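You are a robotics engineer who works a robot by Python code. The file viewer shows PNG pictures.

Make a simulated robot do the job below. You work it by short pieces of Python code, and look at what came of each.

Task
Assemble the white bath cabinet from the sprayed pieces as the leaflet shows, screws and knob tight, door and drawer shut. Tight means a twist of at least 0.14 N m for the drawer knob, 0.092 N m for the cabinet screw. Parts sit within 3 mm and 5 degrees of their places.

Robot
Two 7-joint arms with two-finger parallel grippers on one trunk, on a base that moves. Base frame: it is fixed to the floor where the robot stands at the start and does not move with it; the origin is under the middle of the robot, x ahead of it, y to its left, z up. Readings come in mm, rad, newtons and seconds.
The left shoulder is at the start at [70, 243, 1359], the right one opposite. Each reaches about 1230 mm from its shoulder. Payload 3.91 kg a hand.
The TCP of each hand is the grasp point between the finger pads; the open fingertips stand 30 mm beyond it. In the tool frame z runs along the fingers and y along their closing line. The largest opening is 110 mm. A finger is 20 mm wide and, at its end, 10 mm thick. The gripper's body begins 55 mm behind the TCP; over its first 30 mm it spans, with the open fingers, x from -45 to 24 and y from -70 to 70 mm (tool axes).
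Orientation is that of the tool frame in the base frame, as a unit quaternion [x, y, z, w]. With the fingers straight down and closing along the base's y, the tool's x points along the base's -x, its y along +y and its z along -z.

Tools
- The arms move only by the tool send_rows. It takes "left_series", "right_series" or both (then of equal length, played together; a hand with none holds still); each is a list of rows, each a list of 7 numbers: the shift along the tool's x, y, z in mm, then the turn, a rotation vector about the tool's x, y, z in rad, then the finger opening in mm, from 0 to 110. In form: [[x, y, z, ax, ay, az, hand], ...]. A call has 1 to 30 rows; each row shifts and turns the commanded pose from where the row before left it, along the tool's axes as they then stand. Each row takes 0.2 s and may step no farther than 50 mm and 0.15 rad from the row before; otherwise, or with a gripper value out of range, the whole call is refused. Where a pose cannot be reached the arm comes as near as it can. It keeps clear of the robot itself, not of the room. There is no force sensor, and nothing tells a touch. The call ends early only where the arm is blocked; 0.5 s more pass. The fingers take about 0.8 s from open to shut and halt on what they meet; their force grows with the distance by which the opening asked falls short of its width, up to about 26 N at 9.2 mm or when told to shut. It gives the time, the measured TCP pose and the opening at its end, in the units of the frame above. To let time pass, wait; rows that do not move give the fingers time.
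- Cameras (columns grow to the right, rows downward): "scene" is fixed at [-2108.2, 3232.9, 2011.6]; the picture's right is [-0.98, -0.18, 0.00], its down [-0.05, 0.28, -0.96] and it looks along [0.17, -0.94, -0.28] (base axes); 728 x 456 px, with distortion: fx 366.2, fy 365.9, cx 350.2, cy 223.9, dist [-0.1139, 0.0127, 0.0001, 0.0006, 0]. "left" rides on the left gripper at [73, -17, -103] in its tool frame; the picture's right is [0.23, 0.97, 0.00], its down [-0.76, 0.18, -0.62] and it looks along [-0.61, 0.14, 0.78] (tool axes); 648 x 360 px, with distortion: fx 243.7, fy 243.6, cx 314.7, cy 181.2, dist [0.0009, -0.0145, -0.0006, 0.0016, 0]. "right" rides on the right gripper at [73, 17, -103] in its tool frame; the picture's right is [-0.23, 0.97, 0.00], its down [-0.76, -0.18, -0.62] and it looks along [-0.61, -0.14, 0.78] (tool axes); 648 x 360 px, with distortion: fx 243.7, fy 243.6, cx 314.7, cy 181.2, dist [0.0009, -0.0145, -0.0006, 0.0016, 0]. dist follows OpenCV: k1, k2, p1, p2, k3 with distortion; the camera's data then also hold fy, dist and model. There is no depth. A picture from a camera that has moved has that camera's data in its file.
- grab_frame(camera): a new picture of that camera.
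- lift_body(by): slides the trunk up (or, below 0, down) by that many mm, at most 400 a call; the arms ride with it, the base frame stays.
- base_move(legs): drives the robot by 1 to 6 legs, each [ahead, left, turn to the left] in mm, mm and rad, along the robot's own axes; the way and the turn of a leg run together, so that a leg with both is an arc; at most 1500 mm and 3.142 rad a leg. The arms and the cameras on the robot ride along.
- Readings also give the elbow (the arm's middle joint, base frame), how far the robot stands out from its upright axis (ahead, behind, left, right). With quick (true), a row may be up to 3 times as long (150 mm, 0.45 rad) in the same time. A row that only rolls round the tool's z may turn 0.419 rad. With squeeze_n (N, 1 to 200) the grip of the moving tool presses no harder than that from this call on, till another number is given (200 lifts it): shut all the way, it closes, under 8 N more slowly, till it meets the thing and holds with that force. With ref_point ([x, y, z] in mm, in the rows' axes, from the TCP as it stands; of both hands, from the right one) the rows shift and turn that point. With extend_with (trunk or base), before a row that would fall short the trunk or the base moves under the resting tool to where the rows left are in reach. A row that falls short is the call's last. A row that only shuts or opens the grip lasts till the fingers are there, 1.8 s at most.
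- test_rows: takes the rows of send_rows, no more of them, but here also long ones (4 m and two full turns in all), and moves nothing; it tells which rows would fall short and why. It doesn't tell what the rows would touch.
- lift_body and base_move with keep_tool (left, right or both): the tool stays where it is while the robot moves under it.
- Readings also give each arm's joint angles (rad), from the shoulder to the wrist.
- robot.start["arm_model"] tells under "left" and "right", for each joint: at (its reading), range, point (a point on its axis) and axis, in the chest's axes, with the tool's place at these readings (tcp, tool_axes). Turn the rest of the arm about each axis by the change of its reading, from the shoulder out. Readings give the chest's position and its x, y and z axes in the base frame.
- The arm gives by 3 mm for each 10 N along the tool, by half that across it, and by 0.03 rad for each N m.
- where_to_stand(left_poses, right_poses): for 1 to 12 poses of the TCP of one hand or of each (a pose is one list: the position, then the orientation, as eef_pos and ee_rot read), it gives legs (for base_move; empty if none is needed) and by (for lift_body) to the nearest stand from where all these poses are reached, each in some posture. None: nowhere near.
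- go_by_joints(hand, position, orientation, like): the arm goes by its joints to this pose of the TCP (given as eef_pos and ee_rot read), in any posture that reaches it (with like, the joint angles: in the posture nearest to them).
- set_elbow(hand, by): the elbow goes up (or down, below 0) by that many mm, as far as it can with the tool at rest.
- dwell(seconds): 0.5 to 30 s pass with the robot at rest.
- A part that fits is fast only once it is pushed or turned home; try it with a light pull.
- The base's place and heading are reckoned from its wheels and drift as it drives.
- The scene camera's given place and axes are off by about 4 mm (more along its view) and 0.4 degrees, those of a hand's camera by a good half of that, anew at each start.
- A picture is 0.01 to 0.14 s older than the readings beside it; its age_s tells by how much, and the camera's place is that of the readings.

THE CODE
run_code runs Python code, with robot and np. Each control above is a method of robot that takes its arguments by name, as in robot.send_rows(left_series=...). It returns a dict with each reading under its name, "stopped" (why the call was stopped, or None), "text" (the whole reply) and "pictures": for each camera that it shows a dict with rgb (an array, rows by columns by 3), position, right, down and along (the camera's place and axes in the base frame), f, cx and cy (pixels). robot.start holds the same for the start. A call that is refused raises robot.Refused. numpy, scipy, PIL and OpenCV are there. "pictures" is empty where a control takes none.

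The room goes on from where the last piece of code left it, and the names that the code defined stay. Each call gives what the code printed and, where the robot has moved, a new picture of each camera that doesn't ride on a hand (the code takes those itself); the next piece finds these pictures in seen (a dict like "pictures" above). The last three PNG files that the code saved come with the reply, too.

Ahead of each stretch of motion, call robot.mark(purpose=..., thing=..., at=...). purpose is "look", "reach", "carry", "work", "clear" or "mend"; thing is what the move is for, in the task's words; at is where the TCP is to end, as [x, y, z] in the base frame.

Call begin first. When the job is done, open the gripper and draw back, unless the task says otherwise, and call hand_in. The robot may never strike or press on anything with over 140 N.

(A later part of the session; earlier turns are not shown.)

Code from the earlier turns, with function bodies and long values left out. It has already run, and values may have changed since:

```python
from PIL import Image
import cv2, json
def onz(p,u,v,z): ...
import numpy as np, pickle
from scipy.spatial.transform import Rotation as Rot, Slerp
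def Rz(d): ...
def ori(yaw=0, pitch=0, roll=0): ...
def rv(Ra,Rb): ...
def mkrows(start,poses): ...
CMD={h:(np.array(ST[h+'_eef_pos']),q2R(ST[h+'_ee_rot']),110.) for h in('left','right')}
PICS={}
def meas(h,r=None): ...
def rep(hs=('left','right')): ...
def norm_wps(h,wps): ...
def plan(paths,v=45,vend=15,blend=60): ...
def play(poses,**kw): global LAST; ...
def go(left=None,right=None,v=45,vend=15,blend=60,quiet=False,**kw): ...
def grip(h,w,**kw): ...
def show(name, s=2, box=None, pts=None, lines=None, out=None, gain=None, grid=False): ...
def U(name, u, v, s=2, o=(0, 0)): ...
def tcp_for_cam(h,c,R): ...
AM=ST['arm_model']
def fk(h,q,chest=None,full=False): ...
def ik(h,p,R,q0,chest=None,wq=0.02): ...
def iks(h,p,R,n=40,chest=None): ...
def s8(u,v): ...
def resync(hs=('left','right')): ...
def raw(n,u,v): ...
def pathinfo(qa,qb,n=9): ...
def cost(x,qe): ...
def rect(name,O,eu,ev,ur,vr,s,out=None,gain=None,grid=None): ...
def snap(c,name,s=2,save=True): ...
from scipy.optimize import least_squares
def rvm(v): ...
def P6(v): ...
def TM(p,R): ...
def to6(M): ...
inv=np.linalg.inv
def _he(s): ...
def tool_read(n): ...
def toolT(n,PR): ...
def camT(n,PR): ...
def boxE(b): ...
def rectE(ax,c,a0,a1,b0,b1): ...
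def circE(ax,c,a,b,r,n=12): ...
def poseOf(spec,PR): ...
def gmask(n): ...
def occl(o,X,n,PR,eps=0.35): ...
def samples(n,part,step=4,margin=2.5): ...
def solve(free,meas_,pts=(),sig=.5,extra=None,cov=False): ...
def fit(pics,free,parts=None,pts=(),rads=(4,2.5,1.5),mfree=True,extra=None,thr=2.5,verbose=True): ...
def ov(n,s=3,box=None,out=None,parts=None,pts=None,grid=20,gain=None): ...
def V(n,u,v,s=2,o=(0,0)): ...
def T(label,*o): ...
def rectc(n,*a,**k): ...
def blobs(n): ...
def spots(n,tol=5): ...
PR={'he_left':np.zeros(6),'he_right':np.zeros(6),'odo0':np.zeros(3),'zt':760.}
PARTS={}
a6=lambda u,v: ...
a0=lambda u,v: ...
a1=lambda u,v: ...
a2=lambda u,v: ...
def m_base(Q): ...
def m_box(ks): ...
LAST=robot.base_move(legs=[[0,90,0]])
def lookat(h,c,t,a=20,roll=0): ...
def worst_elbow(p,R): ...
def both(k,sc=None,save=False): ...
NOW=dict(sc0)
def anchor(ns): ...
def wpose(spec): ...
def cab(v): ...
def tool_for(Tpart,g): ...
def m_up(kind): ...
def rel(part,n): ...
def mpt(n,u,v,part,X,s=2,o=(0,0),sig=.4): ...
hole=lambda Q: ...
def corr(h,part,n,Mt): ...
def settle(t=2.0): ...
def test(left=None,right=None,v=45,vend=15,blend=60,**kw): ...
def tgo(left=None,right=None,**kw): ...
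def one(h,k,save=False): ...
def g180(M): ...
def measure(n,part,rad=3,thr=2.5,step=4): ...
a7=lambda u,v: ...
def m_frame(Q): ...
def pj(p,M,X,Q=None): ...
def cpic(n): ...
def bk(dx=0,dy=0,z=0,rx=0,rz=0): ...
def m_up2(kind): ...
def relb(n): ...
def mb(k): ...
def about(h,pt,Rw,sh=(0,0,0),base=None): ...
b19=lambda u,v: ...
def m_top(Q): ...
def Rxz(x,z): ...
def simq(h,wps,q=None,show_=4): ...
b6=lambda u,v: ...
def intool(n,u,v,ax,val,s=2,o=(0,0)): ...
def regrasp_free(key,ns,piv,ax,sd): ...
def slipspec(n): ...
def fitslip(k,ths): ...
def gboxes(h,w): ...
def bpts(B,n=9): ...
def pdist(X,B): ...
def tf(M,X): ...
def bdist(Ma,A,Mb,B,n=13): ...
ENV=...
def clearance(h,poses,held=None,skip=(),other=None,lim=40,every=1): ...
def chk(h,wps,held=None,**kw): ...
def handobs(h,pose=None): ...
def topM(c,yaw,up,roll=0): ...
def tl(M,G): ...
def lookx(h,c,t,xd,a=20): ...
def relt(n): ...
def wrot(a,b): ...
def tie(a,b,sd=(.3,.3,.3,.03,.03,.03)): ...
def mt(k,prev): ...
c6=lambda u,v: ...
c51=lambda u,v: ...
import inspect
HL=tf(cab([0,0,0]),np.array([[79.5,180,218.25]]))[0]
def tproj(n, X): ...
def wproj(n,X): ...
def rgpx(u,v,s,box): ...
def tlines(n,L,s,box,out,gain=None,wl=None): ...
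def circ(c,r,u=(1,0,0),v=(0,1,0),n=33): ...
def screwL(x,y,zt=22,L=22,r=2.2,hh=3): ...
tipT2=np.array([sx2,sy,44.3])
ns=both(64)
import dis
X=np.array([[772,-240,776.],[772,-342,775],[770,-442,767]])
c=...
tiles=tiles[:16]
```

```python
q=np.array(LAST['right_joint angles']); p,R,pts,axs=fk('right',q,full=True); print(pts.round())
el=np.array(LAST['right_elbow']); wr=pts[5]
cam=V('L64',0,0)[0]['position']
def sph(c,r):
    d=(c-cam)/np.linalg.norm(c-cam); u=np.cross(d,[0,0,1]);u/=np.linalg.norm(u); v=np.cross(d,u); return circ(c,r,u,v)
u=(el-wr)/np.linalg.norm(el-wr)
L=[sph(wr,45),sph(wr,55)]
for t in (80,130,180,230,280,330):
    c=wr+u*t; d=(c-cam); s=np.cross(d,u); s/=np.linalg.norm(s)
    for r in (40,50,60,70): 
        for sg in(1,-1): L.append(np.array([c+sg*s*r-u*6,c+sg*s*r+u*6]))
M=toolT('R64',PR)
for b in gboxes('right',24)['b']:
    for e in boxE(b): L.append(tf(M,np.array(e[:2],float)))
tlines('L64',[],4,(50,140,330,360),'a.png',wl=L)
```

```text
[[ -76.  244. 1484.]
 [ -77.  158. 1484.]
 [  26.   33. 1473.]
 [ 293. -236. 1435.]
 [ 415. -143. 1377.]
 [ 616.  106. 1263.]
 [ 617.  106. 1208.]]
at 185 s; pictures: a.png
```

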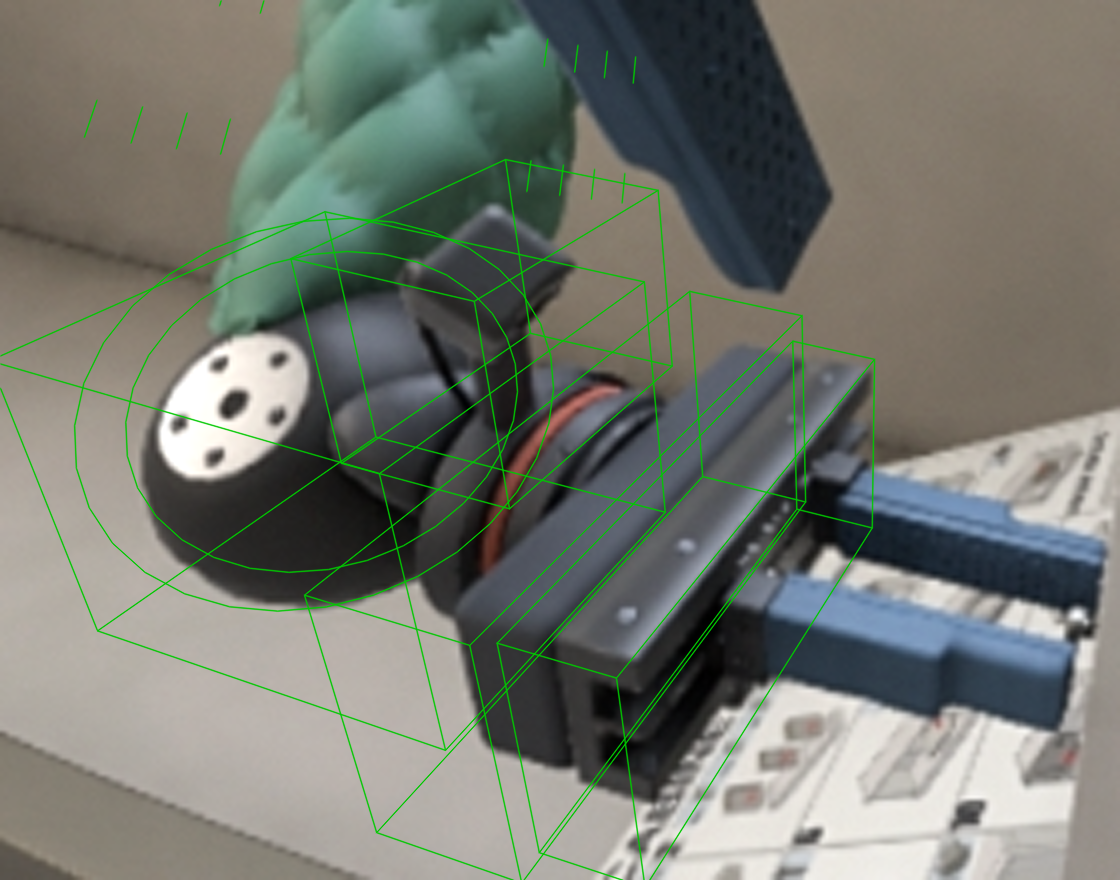

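```python
import contextlib
def segbox(a,b,M,boxes,n=14):
    P=tf(inv(M),np.linspace(a,b,n)); B=np.array(boxes,float)
    lo=B[:,[0,2,4]];hi=B[:,[1,3,5]]
    d=np.linalg.norm(np.maximum(np.maximum(lo[None]-P[:,None],P[:,None]-hi[None]),0),axis=2).min(1); return d
def obstacles(skip=()):
    obs=dict(ENV)
    for k,sp in NOW.items():
        if not(isinstance(sp,tuple) and sp[0]=='held'): obs[k]=(poseOf(sp,PR),PARTS[k](PR)[0])
    return {k:v for k,v in obs.items() if k not in skip}
def armclear(h,q,obs,p=None,R=None):
    pf,Rf,pts,_=fk(h,q,full=True); sh,el,wr=pts[1],pts[3],pts[5]
    if p is not None: wr=p-190*R[:,2]
    out={}
    for k,(M,B) in obs.items():
        d1=(segbox(wr,el,M,B)-np.r_[50,50,50,50,52,54,56,58,60,62,64,66,70,72]).min(); d2=(segbox(el,sh,M,B)-75).min()
        out[k]=min(d1,d2)
    return out
@contextlib.contextmanager
def stand(bx,by,hd,dz=0):
    # pretend the base stands at (bx,by,hd deg), trunk shifted by dz
    global LAST
    old=LAST; L=dict(LAST); x,y,h=LAST['robot x, y, heading']; Rd=Rz(hd-np.degrees(h))
    L['chest position']=(Rd@(np.array(LAST['chest position'])-[x,y,0])+[bx,by,dz]).tolist(); L['chest axes']=(Rd@np.array(LAST['chest axes']).T).T.tolist()
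    L['robot x, y, heading']=[bx,by,np.radians(hd)]
    LAST=L
    try: yield lambda p,R:(Rd@(np.array(p)-[x,y,0])+[bx,by,dz],Rd@R)
    finally: LAST=old
def simarm(h,wps,q=None,start=None,every=3,lim=45,verbose=True,skip=(),**pk):
    old=CMD[h]
    if start is not None: CMD[h]=start
    try: P=plan({h:wps},**pk)[h]
    finally: CMD[h]=old
    q=np.array(LAST[h+'_joint angles']) if q is None else np.array(q); obs=obstacles(skip); rg=np.array(AM[h]['range']); worst={}; mg=9; em=0; Q=[]
    for i,(p,R,w) in enumerate(P):
        q,e=ik(h,p,R,q,wq=.02); Q.append(q); em=max(em,e); mg=min(mg,np.min(np.minimum(q-rg[:,0],rg[:,1]-q)))
        for k,d in armclear(h,q,obs,p,R).items():
            if d<lim and d<worst.get(k,(1e9,))[0]: worst[k]=(round(float(d)),i)
        if verbose and (i%every==0 or i==len(P)-1): print(i,p.round(),q.round(2),round(e,1),fk(h,q,full=True)[2][3].round())
    print(h,'n',len(P),'ikerr',round(em,1),'margin',round(mg,2),'arm clear',worst)
    return q,P
al,be=14,9
zt=np.array([np.sin(np.radians(al))*np.cos(np.radians(be)),np.sin(np.radians(be)),-np.cos(np.radians(al))*np.cos(np.radians(be))])
yt=np.cross(zt,[0,-1,0]);yt/=np.linalg.norm(yt); Rpk=np.c_[np.cross(yt,zt),yt,zt]; print(Rpk)
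Cg=np.array([770,-329,773.]); Ppk=Cg-zt*14
for (bx,by,hd) in [(100,380,-25),(100,340,-20),(100,300,-15),(50,340,-25),(50,300,-20),(0,300,-25)]:
    print('=====',bx,by,hd)
    with stand(bx,by,hd) as ride:
        s=ride(CMD['right'][0]+[0,0,70],CMD['right'][1]); q,e=ik('right',*s,np.array(LAST['right_joint angles']))
        print(s[0].round(), fk('right',q,full=True)[2][[1,3]].round().tolist())
        wps=[(np.array([690,-290,1130.]),Rpk,50),(np.array([695,-329,1050.]),Rpk,50),(Ppk,Rpk,50)]
        q,P=simarm('right',wps,q,start=(*s,24),every=100)
        for y in(107,-253):
            sol=iks('left',np.array([625,y,1210.]),ori(-60),n=25)
            print(y,[(round(m,2),qq.round(1).tolist(),el.round().tolist()) for m,qq,el in sol[:2]])
```

```text
[[ 0.038 -0.97   0.239]
 [-0.988 -0.     0.156]
 [-0.152 -0.242 -0.958]]
===== 100 380 -25
[ 674. -215. 1135.] [[58.0, 125.0, 1484.0], [225.0, -390.0, 1461.0]]
0 [ 674. -217. 1135.] [ 1.54  0.89 -1.83  1.76  1.49 -1.3   0.83] 0.0 [ 224. -391. 1461.]
24 [ 767. -331.  786.] [ 1.08  0.59 -1.75  0.89  1.77 -0.75 -1.84] 0.0 [ 316. -293. 1254.]
right n 25 ikerr 0.0 margin 0.71 arm clear {'wall': (11, 14), 'top': (19, 24), 'stand': (37, 24), 'RS': (36, 24)}
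107 [(np.float64(0.43), [1.9, 0.4, -2.1, 2.1, -1.5, 1.1, -2.2], [782.0, 519.0, 1636.0]), (np.float64(0.39), [1.3, 0.5, -1.5, 2.1, -1.8, 1.6, -2.2], [795.0, 578.0, 1383.0])]
-253 [(np.float64(0.27), [1.4, -0.1, -1.5, 1.2, -1.7, 1.6, -2.4], [692.0, 243.0, 1402.0]), (np.float64(0.25), [1.3, -0.1, -1.4, 1.2, 1.3, -1.7, 0.7], [681.0, 243.0, 1359.0])]
===== 100 340 -20
[ 724. -203. 1135.] [[80.0, 82.0, 1484.0], [292.0, -417.0, 1461.0]]
0 [ 723. -206. 1135.] [ 1.54  0.89 -1.83  1.76  1.49 -1.3   0.83] 0.0 [ 289. -418. 1461.]
23 [ 767. -331.  786.] [ 1.09  0.71 -1.82  1.06  1.72 -0.67 -1.67] 0.0 [ 326. -354. 1276.]
right n 24 ikerr 0.0 margin 0.69 arm clear {'wall': (-34, 14), 'top': (37, 23), 'stand': (37, 23)}
107 [(np.float64(0.41), [1.9, 0.4, -2.1, 2.1, -1.5, 1.1, -2.2], [765.0, 522.0, 1642.0]), (np.float64(0.4), [1.4, 0.5, -1.5, 2.1, -1.8, 1.6, -2.2], [777.0, 584.0, 1387.0])]
-253 [(np.float64(0.24), [1.4, -0.2, -1.5, 1.3, -1.7, 1.6, -2.4], [694.0, 243.0, 1407.0]), (np.float64(0.23), [1.3, -0.2, -1.4, 1.3, 1.3, -1.7, 0.7], [686.0, 243.0, 1369.0])]
===== 100 300 -15
[ 769. -187. 1135.] [[103.0, 41.0, 1484.0], [357.0, -437.0, 1461.0]]
0 [ 767. -190. 1135.] [ 1.54  0.89 -1.83  1.76  1.49 -1.3   0.83] 0.0 [ 353. -439. 1461.]
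23 [ 767. -331.  786.] [ 1.12  0.82 -1.89  1.2   1.65 -0.6  -1.51] 0.0 [ 346. -405. 1297.]
right n 24 ikerr 0.0 margin 0.63 arm clear {'wall': (-75, 13), 'top': (38, 21), 'stand': (37, 23)}
107 [(np.float64(0.39), [1.4, 0.5, -1.5, 2.1, -1.8, 1.6, -2.3], [756.0, 590.0, 1391.0]), (np.float64(0.39), [1.9, 0.3, -2.1, 2.1, -1.5, 1.0, -2.3], [746.0, 525.0, 1648.0])]
-253 [(np.float64(0.21), [1.4, -0.2, -1.6, 1.3, -1.7, 1.6, -2.4], [694.0, 243.0, 1412.0]), (np.float64(0.21), [1.4, -0.2, -1.5, 1.3, 1.3, -1.6, 0.7], [688.0, 243.0, 1379.0])]
===== 50 340 -25
[ 624. -255. 1135.] [[8.0, 85.0, 1484.0], [175.0, -430.0, 1461.0]]
0 [ 626. -256. 1135.] [ 1.54  0.89 -1.83  1.76  1.49 -1.3   0.83] 0.0 [ 175. -430. 1461.]
24 [ 767. -331.  786.] [ 1.08  0.49 -1.73  0.8   1.75 -0.78 -1.81] 0.0 [ 307. -297. 1243.]
right n 25 ikerr 0.0 margin 0.71 arm clear {'wall': (-17, 8), 'top': (20, 24), 'stand': (37, 24), 'RS': (36, 24)}
107 [(np.float64(0.44), [1.9, 0.5, -2.1, 2.1, -1.5, 1.1, -2.3], [737.0, 540.0, 1624.0]), (np.float64(0.37), [1.3, 0.6, -1.5, 2.1, -1.8, 1.6, -2.3], [739.0, 594.0, 1376.0])]
-253 [(np.float64(0.36), [1.4, -0.0, -1.5, 1.3, -1.7, 1.6, -2.5], [670.0, 246.0, 1401.0]), (np.float64(0.35), [1.6, -0.1, -1.8, 1.3, -1.5, 1.4, -2.4], [672.0, 236.0, 1496.0])]
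===== 50 300 -20
[ 674. -243. 1135.] [[30.0, 42.0, 1484.0], [242.0, -457.0, 1461.0]]
0 [ 674. -244. 1135.] [ 1.54  0.89 -1.83  1.76  1.49 -1.3   0.83] 0.0 [ 241. -457. 1461.]
23 [ 767. -331.  786.] [ 1.09  0.62 -1.79  0.98  1.7  -0.7  -1.64] 0.0 [ 316. -362. 1262.]
right n 24 ikerr 0.0 margin 0.71 arm clear {'wall': (-59, 14), 'top': (38, 21), 'stand': (37, 23)}
107 [(np.float64(0.42), [1.9, 0.5, -2.1, 2.1, -1.5, 1.1, -2.3], [718.0, 542.0, 1629.0]), (np.float64(0.38), [1.3, 0.6, -1.5, 2.1, -1.8, 1.6, -2.4], [718.0, 598.0, 1380.0])]
-253 [(np.float64(0.33), [1.4, -0.1, -1.5, 1.3, -1.7, 1.6, -2.5], [669.0, 246.0, 1405.0]), (np.float64(0.32), [1.3, -0.1, -1.4, 1.3, 1.3, -1.7, 0.7], [658.0, 245.0, 1357.0])]
===== 0 300 -25
[ 574. -295. 1135.] [[-42.0, 45.0, 1484.0], [125.0, -470.0, 1461.0]]
0 [ 577. -295. 1135.] [ 1.54  0.88 -1.83  1.75  1.49 -1.3   0.83] 0.0 [ 127. -470. 1461.]
24 [ 767. -331.  786.] [ 1.07  0.37 -1.7   0.67  1.74 -0.81 -1.82] 0.0 [ 301. -290. 1231.]
right n 25 ikerr 0.0 margin 0.64 arm clear {'wall': (-55, 0), 'top': (17, 24), 'stand': (37, 24), 'RS': (33, 24)}
107 [(np.float64(0.45), [1.9, 0.6, -2.1, 2.1, -1.5, 1.1, -2.4], [686.0, 557.0, 1610.0]), (np.float64(0.37), [1.3, 0.7, -1.4, 2.1, -1.8, 1.6, -2.4], [679.0, 604.0, 1372.0])]
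-253 [(np.float64(0.44), [1.6, 0.0, -1.8, 1.3, -1.5, 1.4, -2.5], [647.0, 239.0, 1489.0]), (np.float64(0.43), [1.6, 0.0, -1.8, 1.3, -1.4, 1.3, -2.5], [644.0, 235.0, 1511.0])]
at 185 s; pictures: none, as the robot has not moved
```

```python
def swivel(h,q,by):
    p,R,pts,_=fk(h,q,full=True); z0=pts[3][2]; rg=np.array(AM[h]['range'])
    for z in np.linspace(z0,z0+by,9)[1:]:
        q0=q.copy()
        def f(x):
            a,B,pp,_=fk(h,x,full=True); return np.r_[(a-p)/100,rv(B,R)*3,(pp[3][2]-z)/300,.01*(x-q0)]
        q=least_squares(f,np.clip(q0,rg[:,0]+.02,rg[:,1]-.02),bounds=(rg[:,0]+.01,rg[:,1]-.01)).x
    return q
for (bx,by,hd) in [(100,380,-25),(80,360,-25),(100,340,-20),(50,340,-25)]:
  for up in (120,220):
    print('=====',bx,by,hd,up)
    with stand(bx,by,hd) as ride:
        s=ride(CMD['right'][0]+[0,0,70],CMD['right'][1]); q,e=ik('right',*s,np.array(LAST['right_joint angles'])); q=swivel('right',q,up)
        wps=[(np.array([700,-290,1130.]),Rpk,50),(np.array([700,-329,1050.]),Rpk,50),(Ppk,Rpk,50)]
        q,P=simarm('right',wps,q,start=(*s,24),every=100)
```

```text
===== 100 380 -25 120
0 [ 675. -217. 1135.] [ 1.87  0.76 -2.31  1.76  1.7  -1.02  0.82] 0.0 [ 269. -365. 1580.]
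24 [ 767. -331.  786.] [ 1.18  0.56 -2.    0.89  1.99 -0.66 -1.88] 0.0 [ 340. -293. 1286.]
right n 25 ikerr 0.0 margin 0.25 arm clear {'wall': (20, 15), 'top': (23, 24), 'stand': (37, 24), 'RS': (39, 24)}
===== 100 380 -25 220
0 [ 675. -217. 1135.] [ 2.01  0.64 -2.55  1.76  1.86 -0.85  0.78] 0.0 [ 305. -330. 1645.]
24 [ 767. -331.  786.] [ 1.21  0.55 -2.08  0.89  2.08 -0.63 -1.91] 0.0 [ 350. -292. 1297.]
right n 25 ikerr 0.0 margin 0.02 arm clear {'wall': (28, 16), 'top': (23, 24), 'stand': (37, 24), 'RS': (39, 24)}
===== 80 360 -25 120
0 [ 655. -237. 1135.] [ 1.87  0.76 -2.31  1.76  1.7  -1.02  0.82] 0.0 [ 250. -385. 1580.]
24 [ 767. -331.  786.] [ 1.18  0.53 -1.99  0.87  1.97 -0.67 -1.85] 0.0 [ 336. -301. 1282.]
right n 25 ikerr 0.0 margin 0.25 arm clear {'wall': (7, 15), 'top': (25, 24), 'stand': (37, 24), 'RS': (40, 24)}
===== 80 360 -25 220
0 [ 655. -237. 1135.] [ 2.01  0.64 -2.55  1.76  1.86 -0.85  0.78] 0.0 [ 286. -350. 1645.]
24 [ 767. -331.  786.] [ 1.21  0.51 -2.08  0.87  2.06 -0.64 -1.88] 0.0 [ 345. -299. 1293.]
right n 25 ikerr 0.0 margin 0.02 arm clear {'wall': (15, 16), 'top': (25, 24), 'stand': (37, 24), 'RS': (40, 24)}
===== 100 340 -20 120
0 [ 723. -206. 1135.] [ 1.87  0.77 -2.31  1.76  1.7  -1.02  0.82] 0.0 [ 332. -388. 1580.]
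23 [ 767. -331.  786.] [ 1.22  0.67 -2.09  1.06  1.94 -0.56 -1.72] 0.0 [ 359. -351. 1313.]
right n 24 ikerr 0.0 margin 0.25 arm clear {'wall': (-23, 14), 'top': (37, 23), 'stand': (37, 23)}
===== 100 340 -20 220
0 [ 723. -206. 1135.] [ 2.01  0.64 -2.55  1.76  1.86 -0.85  0.78] 0.0 [ 365. -350. 1645.]
23 [ 767. -331.  786.] [ 1.26  0.65 -2.18  1.06  2.03 -0.53 -1.75] 0.0 [ 370. -347. 1325.]
right n 24 ikerr 0.0 margin 0.01 arm clear {'wall': (-14, 15), 'top': (36, 23), 'stand': (37, 23)}
===== 50 340 -25 120
0 [ 626. -256. 1135.] [ 1.87  0.76 -2.31  1.76  1.7  -1.02  0.82] 0.0 [ 220. -405. 1580.]
24 [ 767. -331.  786.] [ 1.16  0.47 -1.96  0.8   1.97 -0.69 -1.85] 0.0 [ 328. -298. 1272.]
right n 25 ikerr 0.0 margin 0.26 arm clear {'wall': (-2, 15), 'top': (23, 24), 'stand': (37, 24), 'RS': (39, 24)}
===== 50 340 -25 220
0 [ 626. -256. 1135.] [ 2.01  0.64 -2.55  1.76  1.86 -0.85  0.78] 0.0 [ 257. -369. 1645.]
24 [ 767. -331.  786.] [ 1.19  0.45 -2.05  0.8   2.06 -0.66 -1.87] 0.0 [ 337. -296. 1282.]
right n 25 ikerr 0.0 margin 0.02 arm clear {'wall': (7, 16), 'top': (24, 24), 'stand': (37, 24), 'RS': (39, 24)}
at 185 s; pictures: none, as the robot has not moved
```

```python
def mkRpk(al,be):
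    zt=np.array([np.sin(np.radians(al))*np.cos(np.radians(be)),np.sin(np.radians(be)),-np.cos(np.radians(al))*np.cos(np.radians(be))])
    yt=np.cross(zt,[0,-1,0]);yt/=np.linalg.norm(yt); return np.c_[np.cross(yt,zt),yt,zt]
for (bx,by,hd) in [(100,390,-25),(90,400,-25),(100,407,-28)]:
  for up,al,be in ((0,13,12),(120,13,12),(120,11,14)):
    print('=====',bx,by,hd,up,al,be)
    Rpk=mkRpk(al,be); Ppk=Cg-Rpk[:,2]*14
    with stand(bx,by,hd) as ride:
        s=ride(CMD['right'][0]+[0,0,70],CMD['right'][1]); q,e=ik('right',*s,np.array(LAST['right_joint angles'])); q=swivel('right',q,up)
        wps=[(np.array([705,-280,1120.]),mkRpk(al,0),50),(np.array([708,-312,1040.]),mkRpk(al,4),50),(np.array([722,-328,950.]),mkRpk(al,be-3),50),(Ppk,Rpk,50)]
        q,P=simarm('right',wps,q,start=(*s,24),verbose=False)
        clearance('right',P)
```

```text
===== 100 390 -25 0 13 12
right n 25 ikerr 0.0 margin 0.68 arm clear {'wall': (27, 15), 'top': (21, 24), 'stand': (34, 24), 'RS': (37, 24)}
right 25 {('fingers', 'table'): (np.float64(-13.3), 24), ('fingers', 'drawer'): (np.float64(17.3), 21), ('body', 'wall'): (np.float64(35.1), 24), ('body', 'stand'): (np.float64(19.9), 22), ('body', 'drawer'): (np.float64(-3.6), 24), ('body', 'base'): (np.float64(34.9), 24), ('body', 'RS'): (np.float64(28.8), 18), ('body', 'top'): (np.float64(11.1), 18), ('fingers', 'top'): (np.float64(15.2), 16), ('fingers', 'RS'): (np.float64(32.4), 16)}
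===== 100 390 -25 120 13 12
right n 25 ikerr 0.0 margin 0.25 arm clear {'wall': (41, 16), 'top': (24, 24), 'stand': (34, 24), 'RS': (41, 24)}
right 25 {('fingers', 'table'): (np.float64(-13.3), 24), ('fingers', 'drawer'): (np.float64(17.3), 21), ('body', 'wall'): (np.float64(35.1), 24), ('body', 'stand'): (np.float64(19.9), 22), ('body', 'drawer'): (np.float64(-3.6), 24), ('body', 'base'): (np.float64(34.9), 24), ('body', 'RS'): (np.float64(28.8), 18), ('body', 'top'): (np.float64(11.1), 18), ('fingers', 'top'): (np.float64(15.2), 16), ('fingers', 'RS'): (np.float64(32.4), 16)}
===== 100 390 -25 120 11 14
right n 25 ikerr 0.0 margin 0.25 arm clear {'wall': (43, 16), 'stand': (27, 24), 'top': (25, 24), 'RS': (43, 24)}
right 25 {('fingers', 'table'): (np.float64(-12.4), 24), ('fingers', 'drawer'): (np.float64(17.5), 21), ('body', 'wall'): (np.float64(30.8), 24), ('body', 'stand'): (np.float64(16.3), 22), ('body', 'drawer'): (np.float64(-1.7), 24), ('body', 'base'): (np.float64(39.3), 24), ('body', 'RS'): (np.float64(31.6), 18), ('body', 'leaflet'): (np.float64(38.8), 20), ('body', 'top'): (np.float64(13.6), 18), ('fingers', 'top'): (np.float64(15.5), 16), ('fingers', 'RS'): (np.float64(32.9), 16)}
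===== 90 400 -25 0 13 12
right n 25 ikerr 0.0 margin 0.69 arm clear {'wall': (39, 14), 'top': (14, 24), 'stand': (34, 24), 'RS': (31, 24)}
right 25 {('fingers', 'table'): (np.float64(-13.3), 24), ('fingers', 'drawer'): (np.float64(17.3), 21), ('body', 'wall'): (np.float64(35.1), 24), ('body', 'stand'): (np.float64(19.9), 22), ('body', 'drawer'): (np.float64(-3.6), 24), ('body', 'base'): (np.float64(34.9), 24), ('body', 'RS'): (np.float64(28.8), 18), ('body', 'top'): (np.float64(11.1), 18), ('fingers', 'top'): (np.float64(15.2), 16), ('fingers', 'RS'): (np.float64(32.4), 16)}
===== 90 400 -25 120 13 12
right n 25 ikerr 0.0 margin 0.25 arm clear {'top': (17, 24), 'stand': (34, 24), 'RS': (34, 24)}
right 25 {('fingers', 'table'): (np.float64(-13.3), 24), ('fingers', 'drawer'): (np.float64(17.3), 21), ('body', 'wall'): (np.float64(35.1), 24), ('body', 'stand'): (np.float64(19.9), 22), ('body', 'drawer'): (np.float64(-3.6), 24), ('body', 'base'): (np.float64(34.9), 24), ('body', 'RS'): (np.float64(28.8), 18), ('body', 'top'): (np.float64(11.1), 18), ('fingers', 'top'): (np.float64(15.2), 16), ('fingers', 'RS'): (np.float64(32.4), 16)}
===== 90 400 -25 120 11 14
right n 25 ikerr 0.0 margin 0.25 arm clear {'stand': (27, 24), 'top': (18, 24), 'RS': (35, 24)}
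right 25 {('fingers', 'table'): (np.float64(-12.4), 24), ('fingers', 'drawer'): (np.float64(17.5), 21), ('body', 'wall'): (np.float64(30.8), 24), ('body', 'stand'): (np.float64(16.3), 22), ('body', 'drawer'): (np.float64(-1.7), 24), ('body', 'base'): (np.float64(39.3), 24), ('body', 'RS'): (np.float64(31.6), 18), ('body', 'leaflet'): (np.float64(38.8), 20), ('body', 'top'): (np.float64(13.6), 18), ('fingers', 'top'): (np.float64(15.5), 16), ('fingers', 'RS'): (np.float64(32.9), 16)}
===== 100 407 -28 0 13 12
right n 25 ikerr 0.0 margin 0.66 arm clear {'top': (7, 24), 'stand': (34, 24), 'RS': (25, 24)}
right 25 {('fingers', 'table'): (np.float64(-13.3), 24), ('fingers', 'drawer'): (np.float64(17.3), 21), ('body', 'wall'): (np.float64(35.1), 24), ('body', 'stand'): (np.float64(19.7), 22), ('body', 'drawer'): (np.float64(-3.6), 24), ('body', 'base'): (np.float64(34.9), 24), ('body', 'RS'): (np.float64(30.2), 18), ('body', 'top'): (np.float64(12.2), 18), ('fingers', 'RS'): (np.float64(33.6), 16), ('fingers', 'top'): (np.float64(15.6), 16)}
===== 100 407 -28 120 13 12
right n 25 ikerr 0.0 margin 0.25 arm clear {'top': (12, 24), 'stand': (34, 24), 'RS': (29, 24)}
right 25 {('fingers', 'table'): (np.float64(-13.3), 24), ('fingers', 'drawer'): (np.float64(17.3), 21), ('body', 'wall'): (np.float64(35.1), 24), ('body', 'stand'): (np.float64(19.7), 22), ('body', 'drawer'): (np.float64(-3.6), 24), ('body', 'base'): (np.float64(34.9), 24), ('body', 'RS'): (np.float64(30.2), 18), ('body', 'top'): (np.float64(12.2), 18), ('fingers', 'RS'): (np.float64(33.6), 16), ('fingers', 'top'): (np.float64(15.6), 16)}
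===== 100 407 -28 120 11 14
right n 25 ikerr 0.0 margin 0.25 arm clear {'stand': (27, 24), 'top': (12, 24), 'RS': (30, 24)}
right 25 {('fingers', 'table'): (np.float64(-12.4), 24), ('fingers', 'drawer'): (np.float64(17.5), 21), ('body', 'wall'): (np.float64(30.8), 24), ('body', 'stand'): (np.float64(16.0), 22), ('body', 'drawer'): (np.float64(-1.7), 24), ('body', 'base'): (np.float64(39.3), 24), ('body', 'RS'): (np.float64(33.0), 19), ('body', 'leaflet'): (np.float64(38.8), 20), ('body', 'top'): (np.float64(15.1), 18), ('fingers', 'RS'): (np.float64(34.1), 16), ('fingers', 'top'): (np.float64(16.1), 16)}
at 185 s; pictures: none, as the robot has not moved
```

```python
ENV['drawer']=(np.eye(4),[[512,528,-453,-302,761,847],[528,684,-439,-314,761,831]])
Cg=np.array([770,-329,774.5])
for (bx,by,hd) in [(100,390,-25),(100,380,-25)]:
  for up,al,be in ((0,7,12),(120,7,12)):
    print('=====',bx,by,hd,up,al,be)
    Rpk=mkRpk(al,be); Ppk=Cg-Rpk[:,2]*24
    with stand(bx,by,hd) as ride:
        s=ride(CMD['right'][0]+[0,0,70],CMD['right'][1]); q,e=ik('right',*s,np.array(LAST['right_joint angles'])); q=swivel('right',q,up)
        wps=[(np.array([700,-285,1125.]),mkRpk(14,0),44),(np.array([712,-322,1040.]),mkRpk(14,5),44),(np.array([730,-334,950.]),mkRpk(14,10),44),(np.array([760,-337,845.]),mkRpk(12,be),44),(Ppk-Rpk[:,2]*25,Rpk,42),(Ppk,Rpk,40)]
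        q,P=simarm('right',wps,q,start=(*s,24),verbose=False)
        clearance('right',P,lim=30)
```

```text
===== 100 390 -25 0 7 12
right n 25 ikerr 0.0 margin 0.68 arm clear {'wall': (25, 14), 'stand': (14, 24), 'top': (25, 24), 'RS': (43, 24)}
right 25 {('fingers', 'table'): (np.float64(1.9), 24), ('body', 'stand'): (np.float64(4.0), 22), ('body', 'drawer'): (np.float64(20.0), 24), ('body', 'wall'): (np.float64(29.1), 22), ('body', 'top'): (np.float64(21.5), 18), ('fingers', 'top'): (np.float64(23.4), 16)}
===== 100 390 -25 120 7 12
right n 25 ikerr 0.0 margin 0.25 arm clear {'wall': (39, 16), 'stand': (14, 24), 'top': (29, 24)}
right 25 {('fingers', 'table'): (np.float64(1.9), 24), ('body', 'stand'): (np.float64(4.0), 22), ('body', 'drawer'): (np.float64(20.0), 24), ('body', 'wall'): (np.float64(29.1), 22), ('body', 'top'): (np.float64(21.5), 18), ('fingers', 'top'): (np.float64(23.4), 16)}
===== 100 380 -25 0 7 12
right n 24 ikerr 0.0 margin 0.67 arm clear {'wall': (16, 14), 'stand': (14, 23), 'top': (29, 23)}
right 24 {('fingers', 'table'): (np.float64(1.9), 23), ('body', 'stand'): (np.float64(4.5), 21), ('body', 'drawer'): (np.float64(20.0), 23), ('body', 'wall'): (np.float64(29.2), 21), ('body', 'top'): (np.float64(23.1), 18), ('fingers', 'top'): (np.float64(28.4), 15)}
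===== 100 380 -25 120 7 12
right n 24 ikerr 0.0 margin 0.25 arm clear {'wall': (30, 15), 'stand': (14, 23), 'top': (32, 23)}
right 24 {('fingers', 'table'): (np.float64(1.9), 23), ('body', 'stand'): (np.float64(4.5), 21), ('body', 'drawer'): (np.float64(20.0), 23), ('body', 'wall'): (np.float64(29.2), 21), ('body', 'top'): (np.float64(23.1), 18), ('fingers', 'top'): (np.float64(28.4), 15)}
at 185 s; pictures: none, as the robot has not moved
```

```python
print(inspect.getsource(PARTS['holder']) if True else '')
def sdP(Q): 
    b=[[-16.5,16.5,-16.5,16.5,-88,-20],[-13.5,13.5,-13.5,13.5,-20,13],[-3,3,-3,3,13,113]]
    return b,[]
PARTS['sd']=sdP
ax=np.array([0,-113,-6.]);ax/=np.linalg.norm(ax)
Msd0=TM(Cg,Rxz([1,0,0],ax))
def pkp(x,y,z,al,be,w): R=mkRpk(al,be); return (np.array([x,y,z])-R[:,2]*24,R,w)
way=[(752,-300,1085,22,4),(757,-324,960,24,10),(764,-329,850,22,12),(770,-329,802,10,12),(770,-329,774.5,7,12)]
Gsd=inv(TM(*pkp(*way[-1],40)[:2]))@Msd0
def sdpose(c,az,w=0,tilt=0):
    # right-hand pose that holds the screwdriver upright at collar centre c, hand pointing toward azimuth az
    zl=Gsd[:3,2]; zt=np.array([0,0,1.]); h=zt-zl*(zl@zt); h/=np.linalg.norm(h)
    A=np.c_[h,np.cross(zl,h),zl]; hw=np.array([np.cos(np.radians(az)),np.sin(np.radians(az)),0]); dn=np.array([0,0,-1.])
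    R=np.c_[hw,np.cross(dn,hw),dn]@A.T
    return (np.array(c,float)-R@Gsd[:3,3],R,w)
ST=(100,390,-25)
with stand(*ST) as ride:
    s=ride(CMD['right'][0]+[0,0,90],CMD['right'][1]); q,e=ik('right',*s,np.array(LAST['right_joint angles']))
    wps=[pkp(*w,44) for w in way]
    q,P=simarm('right',wps,q,start=(*s,24),every=4)
    clearance('right',P,lim=30)
    out=[pkp(*w,0) for w in way[::-1][1:]]+[pkp(735,-230,1170,15,45,0),sdpose([660,-20,1215],75),sdpose([625,107,1205],60)]
    q,P=simarm('right',out,q,start=pkp(*way[-1],0),every=4)
    clearance('right',P,held=('sd',Gsd),lim=30)
```

```text
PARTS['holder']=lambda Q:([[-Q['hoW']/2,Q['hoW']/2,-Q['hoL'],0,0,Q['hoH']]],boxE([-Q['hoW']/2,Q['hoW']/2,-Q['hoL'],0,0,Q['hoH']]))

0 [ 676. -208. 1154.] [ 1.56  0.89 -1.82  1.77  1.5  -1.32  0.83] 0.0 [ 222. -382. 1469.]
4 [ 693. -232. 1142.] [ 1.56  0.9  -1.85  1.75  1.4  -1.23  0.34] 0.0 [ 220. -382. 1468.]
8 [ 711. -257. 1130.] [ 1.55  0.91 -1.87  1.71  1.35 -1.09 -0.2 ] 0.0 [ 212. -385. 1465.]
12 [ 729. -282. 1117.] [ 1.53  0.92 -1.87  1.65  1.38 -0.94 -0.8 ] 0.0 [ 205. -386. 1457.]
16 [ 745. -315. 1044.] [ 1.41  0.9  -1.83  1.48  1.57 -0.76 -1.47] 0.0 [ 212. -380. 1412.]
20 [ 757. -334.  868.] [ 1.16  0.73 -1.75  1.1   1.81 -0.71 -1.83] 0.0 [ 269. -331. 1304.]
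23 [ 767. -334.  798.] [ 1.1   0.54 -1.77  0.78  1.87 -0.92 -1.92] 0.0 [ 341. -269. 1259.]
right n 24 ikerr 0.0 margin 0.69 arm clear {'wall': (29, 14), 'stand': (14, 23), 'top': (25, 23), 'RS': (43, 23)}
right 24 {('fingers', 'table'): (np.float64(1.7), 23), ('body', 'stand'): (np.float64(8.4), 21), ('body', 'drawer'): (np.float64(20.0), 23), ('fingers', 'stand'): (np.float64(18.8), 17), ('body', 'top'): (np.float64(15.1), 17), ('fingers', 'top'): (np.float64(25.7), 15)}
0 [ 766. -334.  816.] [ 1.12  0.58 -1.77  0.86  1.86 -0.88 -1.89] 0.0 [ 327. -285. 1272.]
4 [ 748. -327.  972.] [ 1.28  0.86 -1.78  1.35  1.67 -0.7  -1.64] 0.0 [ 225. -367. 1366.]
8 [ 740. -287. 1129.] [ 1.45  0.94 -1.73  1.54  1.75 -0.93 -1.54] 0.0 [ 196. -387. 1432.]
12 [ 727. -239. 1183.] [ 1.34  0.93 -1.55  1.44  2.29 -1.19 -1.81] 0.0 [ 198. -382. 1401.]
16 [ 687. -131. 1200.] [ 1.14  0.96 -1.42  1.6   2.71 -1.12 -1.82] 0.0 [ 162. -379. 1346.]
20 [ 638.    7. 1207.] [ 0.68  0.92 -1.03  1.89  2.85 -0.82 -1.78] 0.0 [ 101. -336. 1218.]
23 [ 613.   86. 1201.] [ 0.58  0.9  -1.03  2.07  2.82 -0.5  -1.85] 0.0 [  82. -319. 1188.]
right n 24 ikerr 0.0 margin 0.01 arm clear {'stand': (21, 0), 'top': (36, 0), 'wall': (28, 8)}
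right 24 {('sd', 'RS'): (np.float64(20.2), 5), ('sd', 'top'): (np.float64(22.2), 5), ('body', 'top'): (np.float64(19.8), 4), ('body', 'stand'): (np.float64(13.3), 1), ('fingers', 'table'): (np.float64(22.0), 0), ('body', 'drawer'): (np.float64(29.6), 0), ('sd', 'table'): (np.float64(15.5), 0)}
at 185 s; pictures: none, as the robot has not moved
```

```python
with stand(*ST) as ride:
    s=ride(CMD['right'][0]+[0,0,90],CMD['right'][1]); q,e=ik('right',*s,np.array(LAST['right_joint angles']))
    q0,P=simarm('right',[pkp(*w,44) for w in way],q,start=(*s,24),verbose=False)
    for c,az in (([625,107,1205],30),([625,107,1205],45),([680,0,1205],20),([680,0,1205],0),([680,-120,1205],0),([680,-120,1205],-15),([660,-253,1205],-20)):
        print('==',c,az)
        e=sdpose(c,az); m=pkp(*way[0],0); Rm=Rot.from_rotvec(.45*Rot.from_matrix(e[1]@m[1].T).as_rotvec()).as_matrix()@m[1]
        cm=np.array([735,-290+.3*(c[1]+300),1170.])
        out=[pkp(*w,0) for w in way[::-1][1:]]+[(cm-Rm[:,2]*24,Rm,0),e]
        q,P=simarm('right',out,q0,start=pkp(*way[-1],0),every=100)
        clearance('right',P[6:],held=('sd',Gsd),lim=30)
```

```text
right n 24 ikerr 0.0 margin 0.69 arm clear {'wall': (29, 14), 'stand': (14, 23), 'top': (25, 23), 'RS': (43, 23)}
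== [625, 107, 1205] 30
0 [ 766. -334.  815.] [ 1.12  0.58 -1.77  0.85  1.86 -0.89 -1.89] 0.0 [ 327. -285. 1272.]
21 [ 604.   95. 1201.] [ 0.37  0.87 -0.93  2.26  2.05  0.14 -1.28] 0.0 [  32. -284. 1141.]
right n 22 ikerr 0.0 margin 0.25 arm clear {'stand': (21, 0), 'top': (36, 0), 'wall': (18, 12)}
right 16 {('sd', 'RS'): (np.float64(26.2), 0), ('sd', 'top'): (np.float64(21.5), 0)}
== [625, 107, 1205] 45
0 [ 766. -334.  815.] [ 1.12  0.58 -1.77  0.85  1.86 -0.89 -1.89] 0.0 [ 328. -285. 1272.]
21 [ 608.   90. 1201.] [ 0.39  0.87 -0.88  2.17  2.69 -0.22 -1.83] 0.0 [  41. -289. 1147.]
right n 22 ikerr 0.0 margin 0.17 arm clear {'stand': (20, 0), 'top': (35, 0), 'wall': (21, 13)}
right 16 {('sd', 'RS'): (np.float64(24.9), 0), ('sd', 'top'): (np.float64(20.1), 0)}
== [680, 0, 1205] 20
0 [ 766. -334.  816.] [ 1.12  0.58 -1.77  0.86  1.86 -0.88 -1.89] 0.0 [ 327. -285. 1272.]
21 [ 658.   -8. 1201.] [ 0.37  0.88 -0.82  2.14  2.04  0.17 -1.21] 0.0 [  31. -290. 1148.]
right n 22 ikerr 0.0 margin 0.37 arm clear {'stand': (21, 0), 'top': (36, 0), 'wall': (16, 12)}
right 16 {('sd', 'RS'): (np.float64(27.4), 0), ('sd', 'top'): (np.float64(22.6), 0)}
== [680, 0, 1205] 0
0 [ 766. -334.  816.] [ 1.12  0.58 -1.77  0.86  1.86 -0.88 -1.89] 0.0 [ 327. -285. 1272.]
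22 [ 656.    0. 1201.] [-0.02  0.34 -0.33  2.21  0.1  -0.34  0.22] 0.0 [ 12. -26. 968.]
right n 23 ikerr 0.0 margin 0.3 arm clear {'stand': (21, 0), 'top': (36, 0), 'wall': (14, 12)}
right 17 {('sd', 'RS'): (np.float64(27.4), 0), ('sd', 'top'): (np.float64(22.7), 0)}
== [680, -120, 1205] 0
0 [ 766. -334.  816.] [ 1.12  0.58 -1.77  0.86  1.86 -0.88 -1.89] 0.0 [ 327. -285. 1272.]
22 [ 656. -120. 1201.] [ 0.02  0.48 -0.21  2.12  0.49 -0.25  0.02] 0.0 [  -2. -105. 1001.]
right n 23 ikerr 0.1 margin 0.4 arm clear {'stand': (21, 0), 'top': (36, 0), 'wall': (13, 13)}
right 17 {('sd', 'RS'): (np.float64(27.4), 0), ('sd', 'top'): (np.float64(22.6), 0)}
== [680, -120, 1205] -15
0 [ 766. -334.  816.] [ 1.12  0.58 -1.77  0.85  1.86 -0.88 -1.89] 0.0 [ 327. -285. 1272.]
23 [ 657. -114. 1201.] [-0.01  0.3  -0.18  2.16 -0.15 -0.38  0.41] 0.0 [ 24. -13. 963.]
right n 24 ikerr 0.0 margin 0.36 arm clear {'stand': (21, 0), 'top': (36, 0), 'wall': (14, 12)}
right 18 {('sd', 'RS'): (np.float64(27.2), 0), ('sd', 'top'): (np.float64(22.4), 0)}
== [660, -253, 1205] -20
0 [ 766. -334.  815.] [ 1.12  0.58 -1.77  0.85  1.86 -0.89 -1.89] 0.0 [ 328. -285. 1272.]
24 [ 638. -245. 1201.] [ 0.01  0.38 -0.02  2.06  0.04 -0.32  0.34] 0.0 [ 15. -61. 980.]
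right n 25 ikerr 0.0 margin 0.45 arm clear {'stand': (20, 0), 'top': (36, 0), 'wall': (13, 12)}
right 19 {('sd', 'RS'): (np.float64(25.3), 0), ('sd', 'top'): (np.float64(20.5), 0)}
at 185 s; pictures: none, as the robot has not moved
```

```python
with stand(*ST) as ride:
    s=ride(CMD['right'][0]+[0,0,90],CMD['right'][1]); q,e=ik('right',*s,np.array(LAST['right_joint angles']))
    q0,P=simarm('right',[pkp(*w,44) for w in way],q,start=(*s,24),verbose=False)
    HOV=pkp(660,20,1190,25,60,0)
    out=[pkp(*w,0) for w in way[::-1][1:]]+[pkp(745,-200,1150,22,20,0),HOV]
    qh,P=simarm('right',out,q0,start=pkp(*way[-1],0),every=3)
    clearance('right',P[6:],held=('sd',Gsd),lim=40)
    Msd=TM(*HOV[:2])@Gsd; print(Msd.round(2))
    back=ride
    Rd=Rz(ST[2]-np.degrees(LAST['robot x, y, heading'][2]))
    Rl=Rxz([-.6,-.8,0],Msd[:3,2]); pl=Msd[:3,3]-Msd[:3,2]*53
    pw=pl-Msd[:3,2]*120
    rp,rR=ride([0,0,0],np.eye(3))
pw0=rR.T@(pw-rp); Rw0=rR.T@Rl; print(pw,pw0,Rw0)
ql,P=simarm('left',[(np.array([430,270,1130.]),Rot.from_rotvec(.3*Rot.from_matrix(Rw0@CMD['left'][1].T).as_rotvec()).as_matrix()@CMD['left'][1],80),(pw0,Rw0,55)],every=3)
clearance('left',P)
with stand(*ST) as ride:
    ql2,P=simarm('left',[(pl,Rl,55),(np.array([625,107,1240.]),ori(40),0),(np.array([625,107,1210.]),ori(40),0),(np.array([625,107,1260.]),ori(40),0),(np.array([625,-253,1260.]),ori(0),0),(np.array([625,-253,1210.]),ori(0),0)],ql,start=(pw,Rl,55),every=3)
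```

```text
right n 24 ikerr 0.0 margin 0.69 arm clear {'wall': (29, 14), 'stand': (14, 23), 'top': (25, 23), 'RS': (43, 23)}
0 [ 766. -334.  815.] [ 1.12  0.58 -1.77  0.85  1.86 -0.88 -1.89] 0.0 [ 327. -285. 1272.]
3 [ 751. -331.  926.] [ 1.22  0.81 -1.76  1.25  1.73 -0.68 -1.73] 0.0 [ 240. -355. 1338.]
6 [ 745. -312. 1056.] [ 1.4   0.91 -1.81  1.5   1.54 -0.79 -1.45] 0.0 [ 208. -381. 1413.]
9 [ 737. -231. 1154.] [ 1.48  0.94 -1.74  1.66  1.7  -0.9  -1.43] 0.0 [ 194. -388. 1442.]
12 [ 699. -113. 1185.] [ 1.37  0.97 -1.61  1.8   2.04 -0.87 -1.6 ] 0.0 [ 175. -390. 1413.]
15 [ 660.  -14. 1199.] [ 1.22  0.96 -1.5   1.9   2.31 -0.84 -1.77] 0.0 [ 169. -383. 1367.]
16 [ 655.   -1. 1201.] [ 1.2   0.96 -1.48  1.91  2.34 -0.84 -1.8 ] 0.0 [ 169. -381. 1360.]
right n 17 ikerr 0.0 margin 0.52 arm clear {'stand': (21, 0), 'top': (36, 0), 'wall': (25, 11)}
right 11 {('sd', 'top'): (np.float64(21.6), 0), ('fingers', 'top'): (np.float64(38.2), 0), ('sd', 'stand'): (np.float64(35.5), 0), ('sd', 'RS'): (np.float64(26.3), 0), ('sd', 'back'): (np.float64(38.9), 0)}
[[   0.93   -0.15    0.32  660.  ]
 [   0.09   -0.77   -0.63   20.  ]
 [   0.35    0.62   -0.71 1190.  ]
 [   0.      0.      0.      1.  ]]
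[ 604.181  128.831 1312.348] [ 421.47   382.242 1312.348] [[-0.4   -0.728  0.557]
 [-0.887  0.154 -0.435]
 [ 0.23  -0.668 -0.707]]
0 [ 467.  182. 1035.] [ 0.94  0.28 -1.84  1.83 -0.8  -1.2   0.19] 0.0 [ 348.  758. 1169.]
3 [ 450.  221. 1078.] [ 1.11  0.37 -1.96  1.99 -0.75 -1.14 -0.09] 0.0 [ 381.  807. 1245.]
6 [ 433.  263. 1123.] [ 1.32  0.44 -2.09  2.14 -0.65 -1.07 -0.37] 0.0 [ 407.  845. 1344.]
9 [ 429.  289. 1160.] [ 1.55  0.45 -2.22  2.23 -0.52 -0.97 -0.63] 0.0 [ 424.  851. 1457.]
12 [ 427.  311. 1196.] [ 1.81  0.4  -2.37  2.3  -0.38 -0.88 -0.86] 0.0 [ 425.  827. 1584.]
15 [ 425.  332. 1231.] [ 2.08  0.29 -2.5   2.35 -0.26 -0.79 -1.05] 0.0 [ 399.  773. 1716.]
18 [ 424.  354. 1267.] [ 2.27  0.22 -2.56  2.39 -0.08 -0.69 -1.38] 0.0 [ 353.  739. 1805.]
21 [ 422.  376. 1302.] [ 2.4   0.2  -2.56  2.43  0.19 -0.62 -1.86] 0.0 [ 308.  726. 1862.]
23 [ 421.  382. 1312.] [ 2.44  0.19 -2.56  2.44  0.27 -0.62 -2.  ] 0.0 [ 293.  720. 1877.]
left n 24 ikerr 0.0 margin 0.01 arm clear {}
left 24 {}
0 [ 610.  118. 1300.] [ 2.41  0.17 -2.55  2.41  0.27 -0.63 -2.01] 0.0 [ 639.  476. 1865.]
3 [ 639.   64. 1230.] [ 2.28  0.07 -2.56  2.21  0.48 -0.47 -2.2 ] 0.0 [ 660.  407. 1817.]
6 [ 630.   91. 1236.] [ 2.34  0.02 -2.56  2.19  1.35 -0.35 -2.99] 31.4 [ 629.  392. 1843.]
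9 [ 625.   98. 1256.] [ 2.39 -0.04 -2.56  2.23  1.42 -0.36 -2.99] 94.1 [ 599.  370. 1860.]
12 [ 625.  -34. 1260.] [ 2.42 -0.25 -2.56  2.06  1.29 -0.17 -2.99] 129.8 [ 528.  278. 1855.]
15 [ 625. -167. 1260.] [ 2.4  -0.39 -2.56  1.86  1.1  -0.02 -2.99] 163.4 [ 490.  220. 1829.]
18 [ 625. -253. 1225.] [ 2.02 -0.39 -2.39  1.18 -0.63  0.97 -1.63] 0.0 [ 577.  173. 1673.]
19 [ 625. -253. 1210.] [ 1.99 -0.39 -2.39  1.18 -0.66  0.96 -1.62] 0.0 [ 581.  171. 1662.]
left n 20 ikerr 163.4 margin 0.01 arm clear {}
at 185 s; pictures: none, as the robot has not moved
```

```python
def slerpR(A,B,t): return Rot.from_rotvec(t*Rot.from_matrix(B@A.T).as_rotvec()).as_matrix()@A
HOV=pkp(680,-50,1180,5,62,0)
Msd=TM(*HOV[:2])@Gsd; zs=Msd[:3,2]; print(zs)
with stand(*ST) as ride:
    out=[pkp(*w,0) for w in way[::-1][1:]]+[pkp(745,-200,1150,20,25,0),HOV]
    qh,P=simarm('right',out,q0,start=pkp(*way[-1],0),every=100)
    rp,rR=ride([0,0,0],np.eye(3))
pl=Msd[:3,3]-zs*53; pw=pl-zs*110
for xd in ([0,1,0],[-1,1,0],[-1,0,0]):
    print('=====',xd)
    Rl=Rxz(xd,zs); pw0=rR.T@(pw-rp); Rw0=rR.T@Rl
    ql,P=simarm('left',[(np.array([465,250,1150.]),slerpR(CMD['left'][1],Rw0,.35),80),(pw0,Rw0,55)],every=100)
    with stand(*ST) as ride:
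        ql2,P=simarm('left',[(pl,Rl,55),(np.array([640,60,1250.]),ori(10),0),(np.array([625,107,1240.]),ori(40),0),(np.array([625,107,1210.]),ori(40),0),(np.array([625,107,1260.]),ori(40),0),(np.array([625,-253,1260.]),ori(0),0),(np.array([625,-253,1210.]),ori(0),0)],ql,start=(pw,Rl,55),every=5)
```

```text
[ 0.063 -0.602 -0.796]
0 [ 766. -334.  816.] [ 1.12  0.58 -1.77  0.85  1.86 -0.88 -1.89] 0.0 [ 327. -285. 1272.]
16 [ 679.  -71. 1191.] [ 1.26  0.91 -1.53  1.69  2.47 -1.13 -1.64] 0.0 [ 199. -377. 1374.]
right n 17 ikerr 0.0 margin 0.4 arm clear {'stand': (21, 0), 'top': (36, 0), 'wall': (28, 8)}
===== [0, 1, 0]
0 [ 469.  183. 1040.] [ 0.93  0.28 -1.81  1.85 -0.75 -1.21  0.22] 0.0 [ 344.  760. 1163.]
13 [ 515.  337. 1310.] [ 1.16  0.57 -1.16  2.13  1.1  -1.3   0.29] 0.0 [ 366.  904. 1311.]
left n 14 ikerr 0.0 margin 0.31 arm clear {}
0 [ 671.   37. 1296.] [ 1.14  0.55 -1.18  2.11  1.07 -1.28  0.28] 0.0 [ 771.  618. 1304.]
5 [ 668.    1. 1229.] [ 1.07  0.43 -1.21  2.02  0.9  -1.44  0.71] 0.0 [ 754.  558. 1258.]
10 [ 655.   28. 1239.] [ 1.05  0.36 -1.13  2.01  0.95 -1.79  1.31] 0.0 [ 744.  524. 1242.]
15 [ 642.   57. 1248.] [ 1.04  0.32 -1.08  1.98  1.15 -2.    1.95] 0.0 [ 740.  508. 1238.]
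20 [ 625.  107. 1218.] [ 0.99  0.41 -1.1   2.07  1.18 -1.98  2.58] 0.0 [ 736.  559. 1223.]
25 [ 625.  -80. 1260.] [ 1.19  0.11 -1.2   1.68  1.2  -1.91  2.21] 0.0 [ 733.  384. 1296.]
30 [ 625. -253. 1225.] [ 1.27 -0.18 -1.29  1.18  1.16 -1.75  1.72] 0.0 [ 664.  240. 1340.]
31 [ 625. -253. 1210.] [ 1.26 -0.18 -1.3   1.18  1.16 -1.73  1.72] 0.0 [ 663.  242. 1333.]
left n 32 ikerr 0.0 margin 0.01 arm clear {}
===== [-1, 1, 0]
0 [ 469.  181. 1037.] [ 0.92  0.28 -1.81  1.83 -0.77 -1.22  0.24] 0.0 [ 341.  756. 1159.]
18 [ 515.  337. 1310.] [ 0.75  0.28 -0.68  2.13  0.87 -1.72  0.93] 0.0 [ 304.  769. 1121.]
left n 19 ikerr 0.0 margin 0.29 arm clear {}
0 [ 671.   38. 1296.] [ 0.74  0.27 -0.7   2.11  0.85 -1.7   0.92] 0.0 [ 656.  527. 1116.]
5 [ 661.   15. 1234.] [ 0.72  0.17 -0.77  2.    0.69 -1.92  1.24] 0.0 [ 632.  477. 1101.]
10 [ 639.   65. 1248.] [ 1.04  0.34 -1.08  1.98  1.18 -2.    2.1 ] 0.0 [ 742.  515. 1239.]
15 [ 625.   93. 1258.] [ 1.06  0.38 -1.1   2.05  1.25 -2.    2.59] 0.0 [ 751.  536. 1253.]
20 [ 625. -125. 1260.] [ 1.22  0.04 -1.22  1.57  1.2  -1.88  2.09] 0.0 [ 722.  346. 1310.]
25 [ 625. -253. 1210.] [ 1.26 -0.18 -1.3   1.18  1.16 -1.73  1.72] 0.0 [ 663.  242. 1333.]
left n 26 ikerr 0.0 margin 0.01 arm clear {'frame': (9, 1)}
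===== [-1, 0, 0]
0 [ 469.  180. 1036.] [ 0.91  0.27 -1.8   1.83 -0.79 -1.22  0.24] 0.0 [ 340.  754. 1157.]
22 [ 515.  337. 1310.] [ 0.55 -0.06 -0.4   2.13  0.57 -2.    1.3 ] 0.0 [ 234.  600. 1044.]
left n 23 ikerr 0.0 margin 0.01 arm clear {}
0 [ 671.   38. 1296.] [ 0.53 -0.05 -0.42  2.11  0.56 -1.96  1.29] 0.0 [ 521.  408. 1040.]
5 [ 653.   33. 1240.] [ 0.82  0.22 -0.85  1.98  0.89 -2.    1.8 ] 0.0 [ 673.  487. 1143.]
10 [ 627.  102. 1241.] [ 1.02  0.4  -1.09  2.06  1.21 -2.    2.54] 0.0 [ 743.  548. 1237.]
15 [ 625.  -41. 1260.] [ 1.16  0.17 -1.18  1.78  1.21 -1.93  2.3 ] 0.0 [ 741.  417. 1285.]
20 [ 625. -250. 1248.] [ 1.29 -0.18 -1.27  1.2   1.18 -1.77  1.73] 0.0 [ 668.  241. 1351.]
22 [ 625. -253. 1210.] [ 1.26 -0.18 -1.3   1.18  1.16 -1.73  1.72] 0.0 [ 663.  242. 1333.]
left n 23 ikerr 0.0 margin 0.01 arm clear {}
at 185 s; pictures: none, as the robot has not moved
```

```python
Rl=Rxz([0,1,0],zs); pw0=rR.T@(pw-rp); Rw0=rR.T@Rl
wl=[(np.array([455,250,1150.]),slerpR(CMD['left'][1],Rw0,.35),80),(pw0,Rw0,55)]
c=CMD['right']; wr_=[(c[0]+[0,0,90],c[1],44)]
chk('left',wl,other=handobs('right'))
robot.mark(purpose='clear',thing='cabinet screw 2',at=wr_[0][0].tolist())
tgo(left=wl,right=wr_)
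```

```text
left 14 {}
left pos [ 515.7  336.5 1308.1] err [ 0.8 -0.  -1.7] rot err deg [ 0.13 -0.08 -0.16] w 54.9 j [1.143, 0.541, -1.119, 2.15, 1.084, -1.354, 0.297] elb [369.4, 902.1, 1289.0]
right pos [ 625.8  108.3 1156. ] err [ 0.3 -0.1  0.7] rot err deg [-0.02  0.28  0.19] w 44.0 j [1.585, 0.916, -1.819, 1.805, 1.517, -1.339, 0.888] elb [277.7, -242.8, 1468.5]
t 188.2 stopped None trunk [-924.0, 16.0] base [-145.8, 407.0, -0.002]
at 188 s; pictures: scene
```

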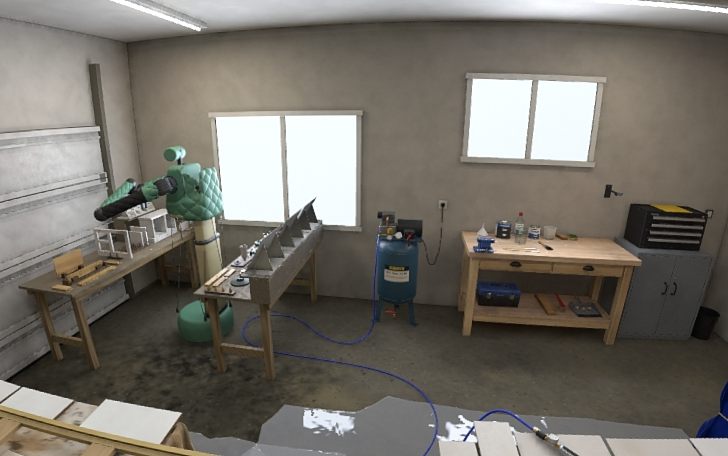

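```python
robot.mark(purpose='reach',thing='screwdriver',at=[767,-334,798])
LAST=robot.set_elbow(hand='left',by=230); rep(['left'])
pre={h:TM(*meas(h)[:2]) for h in CMD}
LAST=robot.base_move(legs=[[245.8,36.9,-0.4343]]); print(LAST['text'])
settle()
for h in CMD:
    M=TM(*meas(h)[:2])@inv(pre[h])@TM(*CMD[h][:2]); CMD[h]=(M[:3,3].copy(),M[:3,:3].copy(),CMD[h][2])
ns=both(65)
ov('R65',s=2,out='a.png'); ov('L65',s=2,out='b.png')
```

```text
left pos [ 515.7  336.4 1307.9] err [ 0.8 -0.1 -1.9] rot err deg [ 0.16 -0.23 -0.12] w 54.9 j [1.646, 0.616, -1.679, 2.15, 1.204, -0.93, 0.506] elb [386.7, 932.8, 1506.1]
t 190.3 stopped None trunk [-924.0, 16.0] base [-145.9, 407.0, -0.002]
t: 193.9
left_eef_pos: [670.4, 49.4, 1308.7]
left_ee_rot: [0.679, 0.661, -0.194, 0.253]
left_width: 54.9
left_joint angles: [1.646, 0.618, -1.677, 2.152, 1.203, -0.932, 0.508]
left_elbow: [800.0, 643.5, 1508.0]
right_eef_pos: [674.5, -202.6, 1155.7]
right_ee_rot: [0.212, 0.977, -0.001, -0.002]
right_width: 44.0
right_joint angles: [1.588, 0.916, -1.829, 1.806, 1.517, -1.33, 0.89]
right_elbow: [214.6, -379.9, 1474.9]
trunk travel left (down, up): [-923.0, 17.0]
robot x, y, heading: [96.9, 391.2, -0.427]
stands out: [836.0, 270.0, 604.0, 743.0]
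chest position: [110.6, 381.7, 1478.1]
chest axes: [[0.9076, -0.4197, -0.0095], [0.4197, 0.9076, 0.0012], [0.0081, -0.0051, 1.0]]
at 194 s; pictures: scene, a.png, b.png
```

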